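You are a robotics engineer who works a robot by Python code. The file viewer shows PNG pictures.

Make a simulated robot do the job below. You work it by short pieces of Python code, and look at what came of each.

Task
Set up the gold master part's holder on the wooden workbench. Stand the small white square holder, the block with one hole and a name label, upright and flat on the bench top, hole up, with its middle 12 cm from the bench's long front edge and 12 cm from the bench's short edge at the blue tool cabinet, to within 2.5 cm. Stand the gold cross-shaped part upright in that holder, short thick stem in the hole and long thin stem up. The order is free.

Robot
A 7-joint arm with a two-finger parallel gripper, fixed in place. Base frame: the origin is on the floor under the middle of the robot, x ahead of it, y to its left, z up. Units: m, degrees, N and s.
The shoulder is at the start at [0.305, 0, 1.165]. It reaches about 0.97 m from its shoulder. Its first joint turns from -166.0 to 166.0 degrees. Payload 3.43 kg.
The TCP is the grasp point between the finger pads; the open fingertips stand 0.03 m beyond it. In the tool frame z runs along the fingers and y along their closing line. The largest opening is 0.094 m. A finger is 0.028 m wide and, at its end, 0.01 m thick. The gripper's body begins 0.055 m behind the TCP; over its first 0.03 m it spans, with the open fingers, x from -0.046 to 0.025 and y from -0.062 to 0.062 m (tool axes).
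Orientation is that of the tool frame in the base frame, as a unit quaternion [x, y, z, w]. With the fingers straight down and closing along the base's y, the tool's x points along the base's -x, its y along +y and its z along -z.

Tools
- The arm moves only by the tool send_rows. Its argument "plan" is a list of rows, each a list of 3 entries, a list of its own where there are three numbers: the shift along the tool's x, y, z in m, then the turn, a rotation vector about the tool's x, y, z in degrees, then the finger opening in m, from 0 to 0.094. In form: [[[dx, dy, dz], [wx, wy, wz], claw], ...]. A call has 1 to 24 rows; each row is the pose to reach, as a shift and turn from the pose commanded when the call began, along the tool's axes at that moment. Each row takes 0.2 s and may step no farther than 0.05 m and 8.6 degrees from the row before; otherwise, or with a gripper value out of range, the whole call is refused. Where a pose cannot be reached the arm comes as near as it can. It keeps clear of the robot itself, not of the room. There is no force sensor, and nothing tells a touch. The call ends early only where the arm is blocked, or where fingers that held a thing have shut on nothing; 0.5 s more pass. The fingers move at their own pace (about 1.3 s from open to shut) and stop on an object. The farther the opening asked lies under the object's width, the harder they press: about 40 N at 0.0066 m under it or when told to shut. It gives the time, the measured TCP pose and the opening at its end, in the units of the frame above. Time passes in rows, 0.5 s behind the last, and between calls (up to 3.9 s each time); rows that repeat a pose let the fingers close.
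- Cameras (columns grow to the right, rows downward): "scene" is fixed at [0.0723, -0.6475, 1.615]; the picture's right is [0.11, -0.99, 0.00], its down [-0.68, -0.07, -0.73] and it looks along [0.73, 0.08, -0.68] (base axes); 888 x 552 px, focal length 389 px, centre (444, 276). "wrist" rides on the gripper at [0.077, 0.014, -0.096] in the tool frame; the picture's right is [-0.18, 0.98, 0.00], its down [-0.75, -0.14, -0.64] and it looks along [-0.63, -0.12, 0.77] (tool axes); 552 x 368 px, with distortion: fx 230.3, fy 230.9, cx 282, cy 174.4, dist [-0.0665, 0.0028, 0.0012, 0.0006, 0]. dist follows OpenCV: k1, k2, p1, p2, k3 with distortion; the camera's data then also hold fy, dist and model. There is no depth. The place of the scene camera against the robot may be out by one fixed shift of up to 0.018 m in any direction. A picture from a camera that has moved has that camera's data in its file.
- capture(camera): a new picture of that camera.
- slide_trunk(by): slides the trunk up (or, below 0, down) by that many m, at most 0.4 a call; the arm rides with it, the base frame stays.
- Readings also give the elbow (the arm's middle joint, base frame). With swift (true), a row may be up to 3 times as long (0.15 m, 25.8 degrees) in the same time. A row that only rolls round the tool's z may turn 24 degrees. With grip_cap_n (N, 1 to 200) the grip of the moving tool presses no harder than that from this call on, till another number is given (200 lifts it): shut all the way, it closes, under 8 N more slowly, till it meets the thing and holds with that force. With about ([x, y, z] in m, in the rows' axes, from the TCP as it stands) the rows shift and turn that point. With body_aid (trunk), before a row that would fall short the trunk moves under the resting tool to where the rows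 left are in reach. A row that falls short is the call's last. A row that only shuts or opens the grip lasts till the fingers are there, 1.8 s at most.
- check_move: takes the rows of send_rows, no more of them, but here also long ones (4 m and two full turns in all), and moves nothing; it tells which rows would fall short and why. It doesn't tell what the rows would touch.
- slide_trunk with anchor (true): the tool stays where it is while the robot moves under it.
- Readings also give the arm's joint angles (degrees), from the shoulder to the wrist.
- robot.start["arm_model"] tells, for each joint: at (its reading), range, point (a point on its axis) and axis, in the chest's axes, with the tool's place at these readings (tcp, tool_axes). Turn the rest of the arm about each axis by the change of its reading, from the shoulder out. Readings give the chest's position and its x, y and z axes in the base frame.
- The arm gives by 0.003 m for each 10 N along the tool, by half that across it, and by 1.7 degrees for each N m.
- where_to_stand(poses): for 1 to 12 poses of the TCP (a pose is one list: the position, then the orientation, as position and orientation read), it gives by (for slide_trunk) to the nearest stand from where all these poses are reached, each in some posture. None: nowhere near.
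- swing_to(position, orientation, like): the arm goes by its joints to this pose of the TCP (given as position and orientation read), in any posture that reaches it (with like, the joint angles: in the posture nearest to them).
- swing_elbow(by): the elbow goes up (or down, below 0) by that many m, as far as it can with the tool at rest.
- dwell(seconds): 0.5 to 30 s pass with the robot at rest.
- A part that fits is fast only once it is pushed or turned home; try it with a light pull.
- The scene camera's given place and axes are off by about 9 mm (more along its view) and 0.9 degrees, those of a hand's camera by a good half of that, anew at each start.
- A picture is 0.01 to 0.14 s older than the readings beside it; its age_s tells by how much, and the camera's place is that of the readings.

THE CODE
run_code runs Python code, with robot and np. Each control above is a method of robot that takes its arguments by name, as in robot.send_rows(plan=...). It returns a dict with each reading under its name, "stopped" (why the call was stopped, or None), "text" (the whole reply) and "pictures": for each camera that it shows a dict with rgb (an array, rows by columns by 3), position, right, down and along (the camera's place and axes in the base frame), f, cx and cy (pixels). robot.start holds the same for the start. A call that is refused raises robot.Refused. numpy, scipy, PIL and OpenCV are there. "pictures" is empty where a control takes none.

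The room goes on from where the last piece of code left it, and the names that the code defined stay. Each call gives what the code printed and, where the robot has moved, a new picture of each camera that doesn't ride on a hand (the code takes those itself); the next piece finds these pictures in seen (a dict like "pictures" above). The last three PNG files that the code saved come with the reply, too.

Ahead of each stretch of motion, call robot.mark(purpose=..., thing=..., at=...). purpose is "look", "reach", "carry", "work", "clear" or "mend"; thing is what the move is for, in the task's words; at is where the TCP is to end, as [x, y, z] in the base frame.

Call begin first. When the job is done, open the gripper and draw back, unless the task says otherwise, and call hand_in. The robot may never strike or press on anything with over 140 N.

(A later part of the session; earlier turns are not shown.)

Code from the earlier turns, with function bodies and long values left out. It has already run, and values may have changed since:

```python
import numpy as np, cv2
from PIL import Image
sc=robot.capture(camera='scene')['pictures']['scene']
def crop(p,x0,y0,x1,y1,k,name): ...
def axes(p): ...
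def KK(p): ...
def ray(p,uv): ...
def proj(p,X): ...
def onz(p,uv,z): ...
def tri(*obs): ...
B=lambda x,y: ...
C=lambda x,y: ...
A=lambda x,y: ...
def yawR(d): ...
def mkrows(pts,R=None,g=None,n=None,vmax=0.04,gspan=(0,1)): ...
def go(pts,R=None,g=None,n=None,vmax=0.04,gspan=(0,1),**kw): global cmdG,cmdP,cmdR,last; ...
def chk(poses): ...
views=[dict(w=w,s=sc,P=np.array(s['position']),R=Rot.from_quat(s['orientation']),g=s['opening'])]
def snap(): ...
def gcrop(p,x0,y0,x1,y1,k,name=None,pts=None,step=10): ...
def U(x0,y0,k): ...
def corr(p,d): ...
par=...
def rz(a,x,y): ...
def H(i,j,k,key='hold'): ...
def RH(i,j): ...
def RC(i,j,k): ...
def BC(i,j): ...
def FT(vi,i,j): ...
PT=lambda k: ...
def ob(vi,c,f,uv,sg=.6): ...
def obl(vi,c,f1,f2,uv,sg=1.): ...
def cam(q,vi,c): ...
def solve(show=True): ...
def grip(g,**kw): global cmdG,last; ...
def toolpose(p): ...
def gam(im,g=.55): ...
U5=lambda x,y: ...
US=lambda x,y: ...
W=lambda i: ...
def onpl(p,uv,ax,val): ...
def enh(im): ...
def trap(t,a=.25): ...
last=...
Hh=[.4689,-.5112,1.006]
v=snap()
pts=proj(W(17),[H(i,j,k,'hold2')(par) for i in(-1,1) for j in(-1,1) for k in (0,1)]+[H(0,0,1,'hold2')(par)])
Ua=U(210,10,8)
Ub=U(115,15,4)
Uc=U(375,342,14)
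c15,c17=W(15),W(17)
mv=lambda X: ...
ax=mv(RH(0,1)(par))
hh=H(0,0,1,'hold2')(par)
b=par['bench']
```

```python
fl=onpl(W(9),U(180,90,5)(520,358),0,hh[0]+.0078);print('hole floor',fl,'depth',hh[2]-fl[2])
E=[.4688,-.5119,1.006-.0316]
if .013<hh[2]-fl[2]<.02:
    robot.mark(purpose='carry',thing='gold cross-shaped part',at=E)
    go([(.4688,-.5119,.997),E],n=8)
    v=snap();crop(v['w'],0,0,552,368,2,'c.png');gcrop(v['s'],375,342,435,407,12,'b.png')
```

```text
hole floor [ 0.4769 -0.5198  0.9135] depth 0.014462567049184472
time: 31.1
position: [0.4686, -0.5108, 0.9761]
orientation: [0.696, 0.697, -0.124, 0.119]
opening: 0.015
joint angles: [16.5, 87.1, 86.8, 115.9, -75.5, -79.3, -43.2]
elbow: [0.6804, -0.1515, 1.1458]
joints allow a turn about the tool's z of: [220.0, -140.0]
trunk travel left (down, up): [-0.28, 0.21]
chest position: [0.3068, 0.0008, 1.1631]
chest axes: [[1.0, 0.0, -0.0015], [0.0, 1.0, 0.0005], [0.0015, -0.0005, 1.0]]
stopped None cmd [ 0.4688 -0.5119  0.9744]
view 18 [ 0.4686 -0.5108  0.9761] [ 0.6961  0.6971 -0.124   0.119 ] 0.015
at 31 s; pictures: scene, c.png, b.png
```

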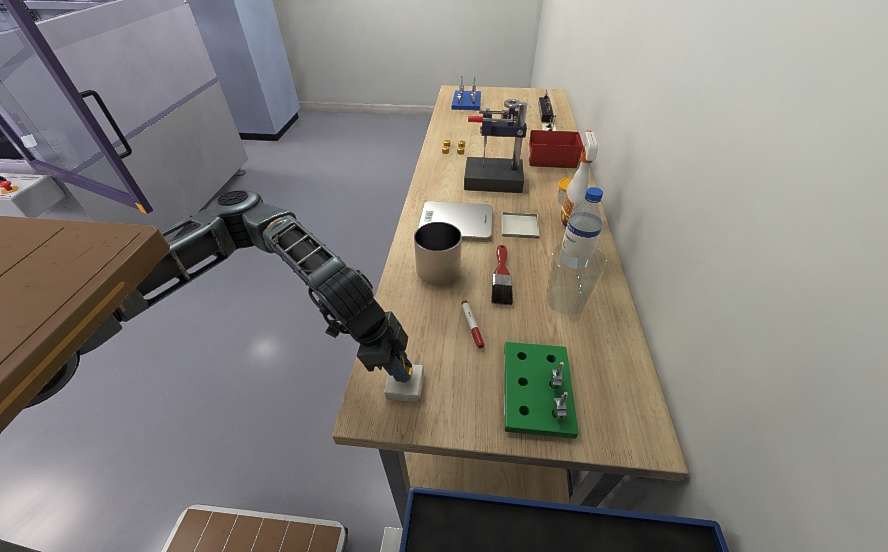

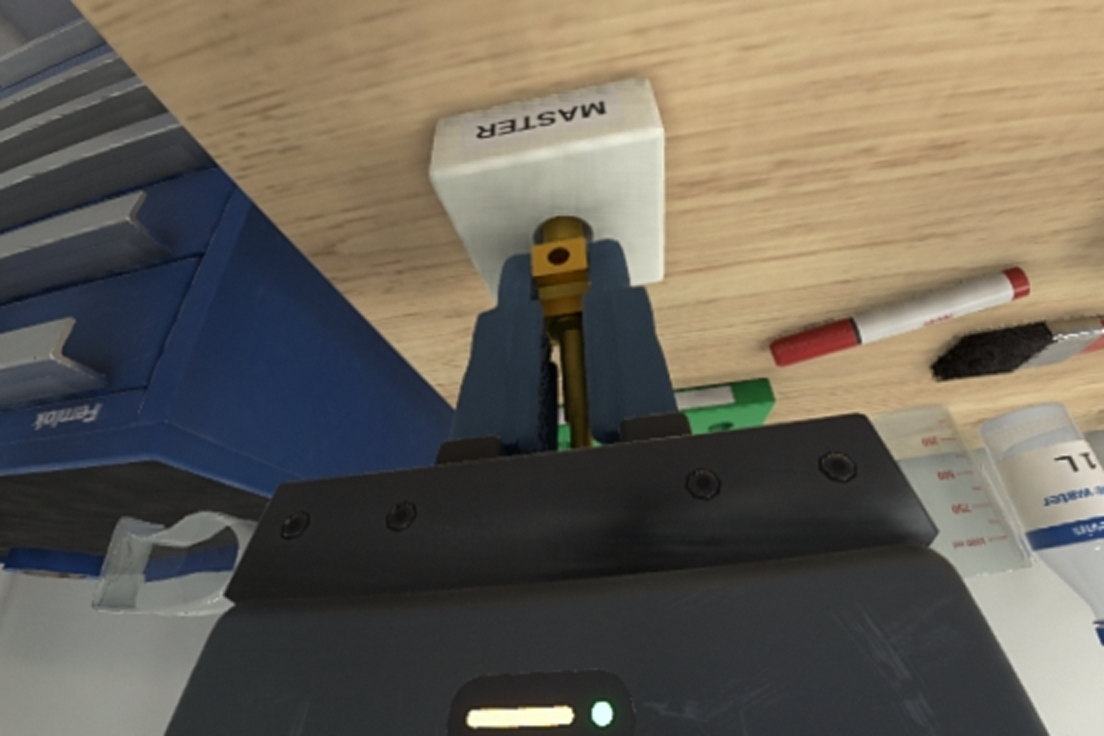

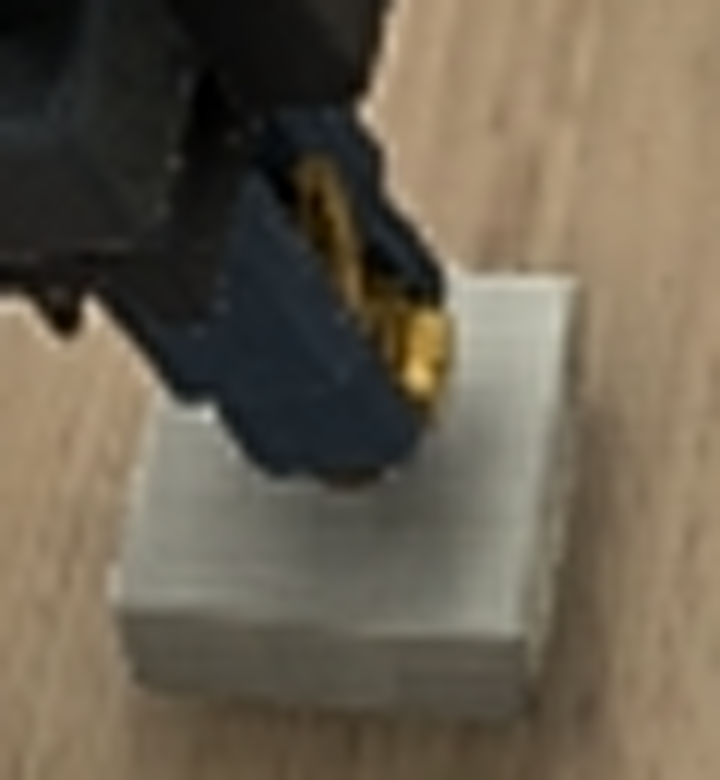

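```python
F=[.4688,-.465,1.11]
robot.mark(purpose='clear',thing='gold cross-shaped part',at=F)
grip(.05)
v=snap()
if last['opening']>.04:
    go([(.4688,-.497,1.025),F],n=8)
v=snap();crop(v['w'],0,0,552,368,2,'c.png');gcrop(v['s'],325,325,465,455,7,'b.png')
```

```text
time: 32.3
position: [0.4694, -0.5112, 0.9746]
orientation: [0.696, 0.697, -0.124, 0.119]
opening: 0.0502
joint angles: [16.5, 87.0, 86.9, 116.0, -75.4, -79.2, -43.2]
elbow: [0.6781, -0.1518, 1.1458]
joints allow a turn about the tool's z of: [220.0, -140.0]
trunk travel left (down, up): [-0.28, 0.21]
chest position: [0.3068, 0.0008, 1.1631]
chest axes: [[1.0, 0.0, -0.0015], [0.0, 1.0, 0.0005], [0.0015, -0.0005, 1.0]] None
view 19 [ 0.4694 -0.5112  0.9746] [ 0.6961  0.6971 -0.124   0.119 ] 0.0502
time: 34.9
position: [0.4688, -0.4655, 1.1092]
orientation: [0.696, 0.697, -0.124, 0.119]
opening: 0.0502
joint angles: [12.2, 96.8, 72.9, 120.1, -91.0, -86.7, -43.9]
elbow: [0.6854, -0.1207, 1.226]
joints allow a turn about the tool's z of: [210.0, -130.0]
trunk travel left (down, up): [-0.28, 0.21]
chest position: [0.3063, -0.0005, 1.1647]
chest axes: [[1.0, 0.0, -0.0015], [0.0, 1.0, 0.0005], [0.0015, -0.0005, 1.0]]
stopped None cmd [ 0.4688 -0.465   1.11  ]
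view 20 [ 0.4688 -0.4655  1.1092] [ 0.6961  0.6971 -0.124   0.119 ] 0.0502
at 35 s; pictures: scene, c.png, b.png
```

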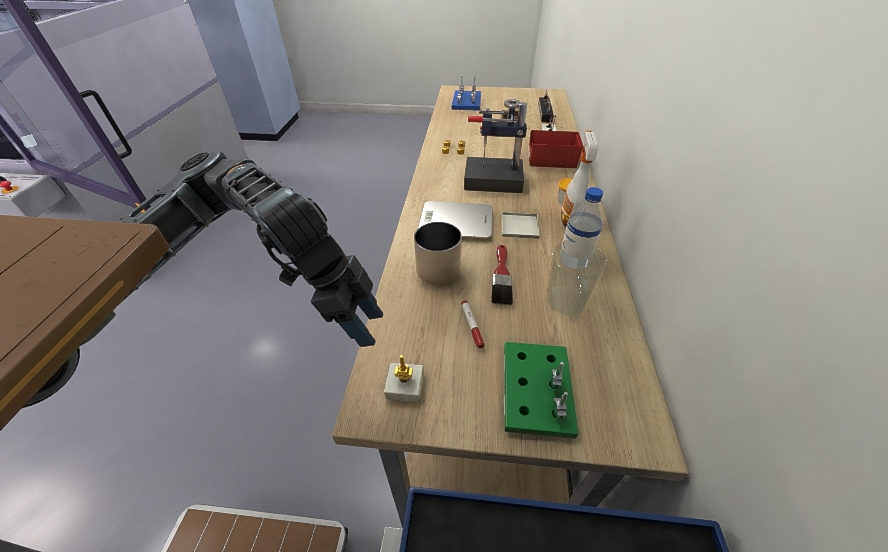

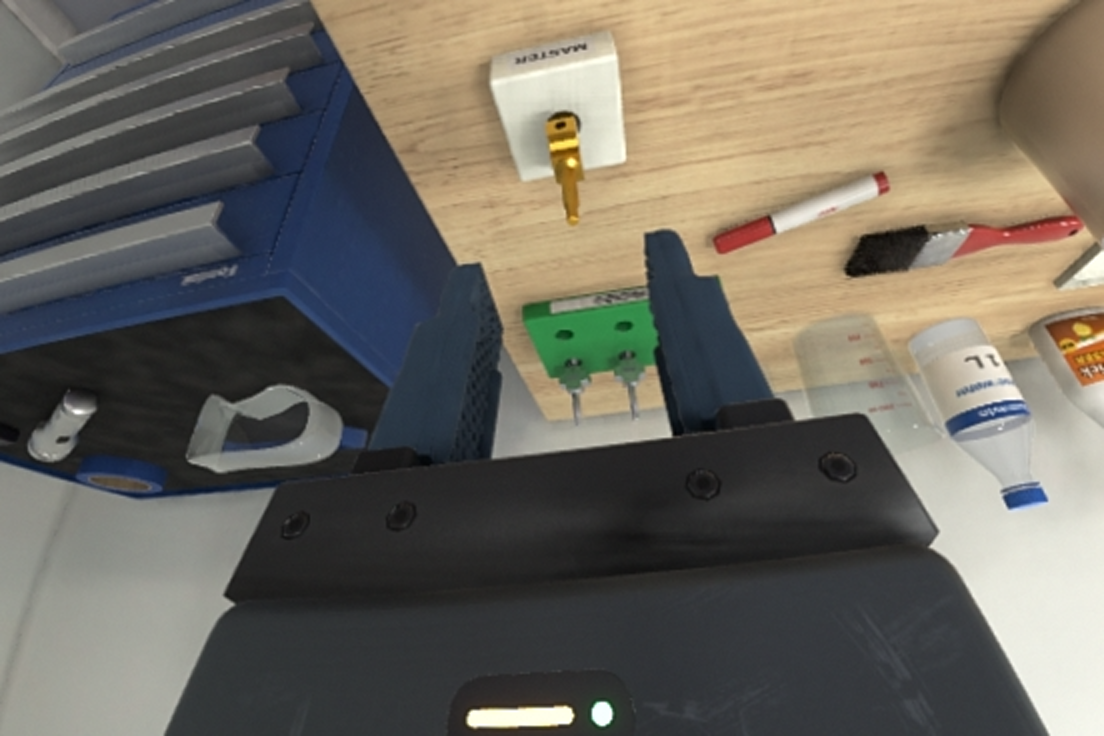

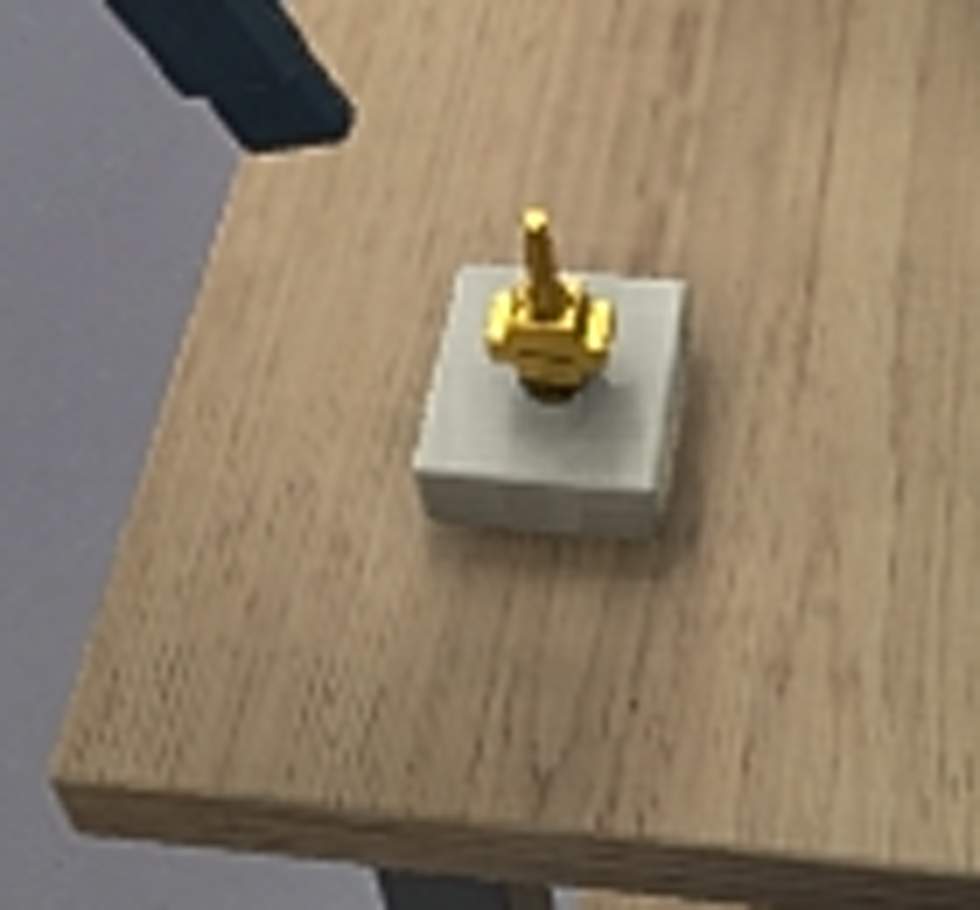

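```python
v=snap();Ub=U(325,325,7);cs=cam(par,21,'s');cw=cam(par,21,'w')
t,e=tri((cw,C(573,219)),(cs,Ub(536,218)));print('tip',t,e,'above holder top',t[2]-hh[2],'(in rack',par['tip'][2]-RH(0,1)(par)[2],')')
m=np.mean([onz(cs,Ub(*a),hh[2]) for a in [(461,264),(689,280),(656,493),(412,470)]],0);cn=onz(cs,Ub(50,778),par['bench'][2]);print('holder',m,'corner',cn,m-cn)
Image.fromarray(np.hstack([gcrop(sc,330,70,690,480,2),gcrop(v['s'],330,70,690,480,2)])).save('a.png')
```

```text
view 21 [ 0.4688 -0.4655  1.1092] [ 0.6961  0.6971 -0.124   0.119 ] 0.0502
tip [ 0.4699 -0.5186  1.004 ] [0.001, 0.001] above holder top 0.07602997625039964 (in rack 0.07753277252978474 )
holder [ 0.4687 -0.5184  0.928 ] corner [ 0.35   -0.4002  0.9   ] [ 0.1187 -0.1183  0.028 ]
at 35 s; pictures: a.png
```

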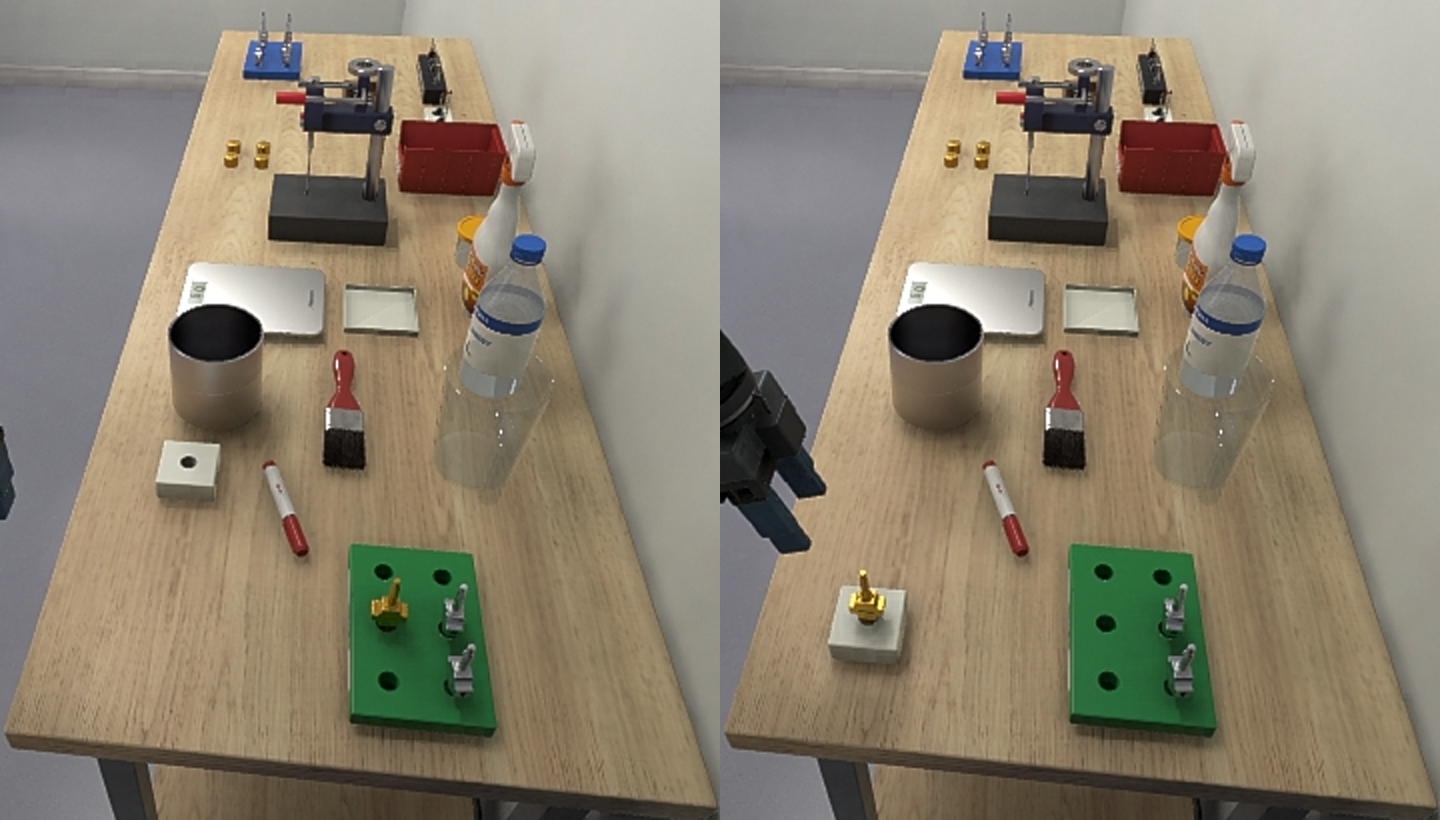

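Request:
hand_in()

```text
Handed in.
```

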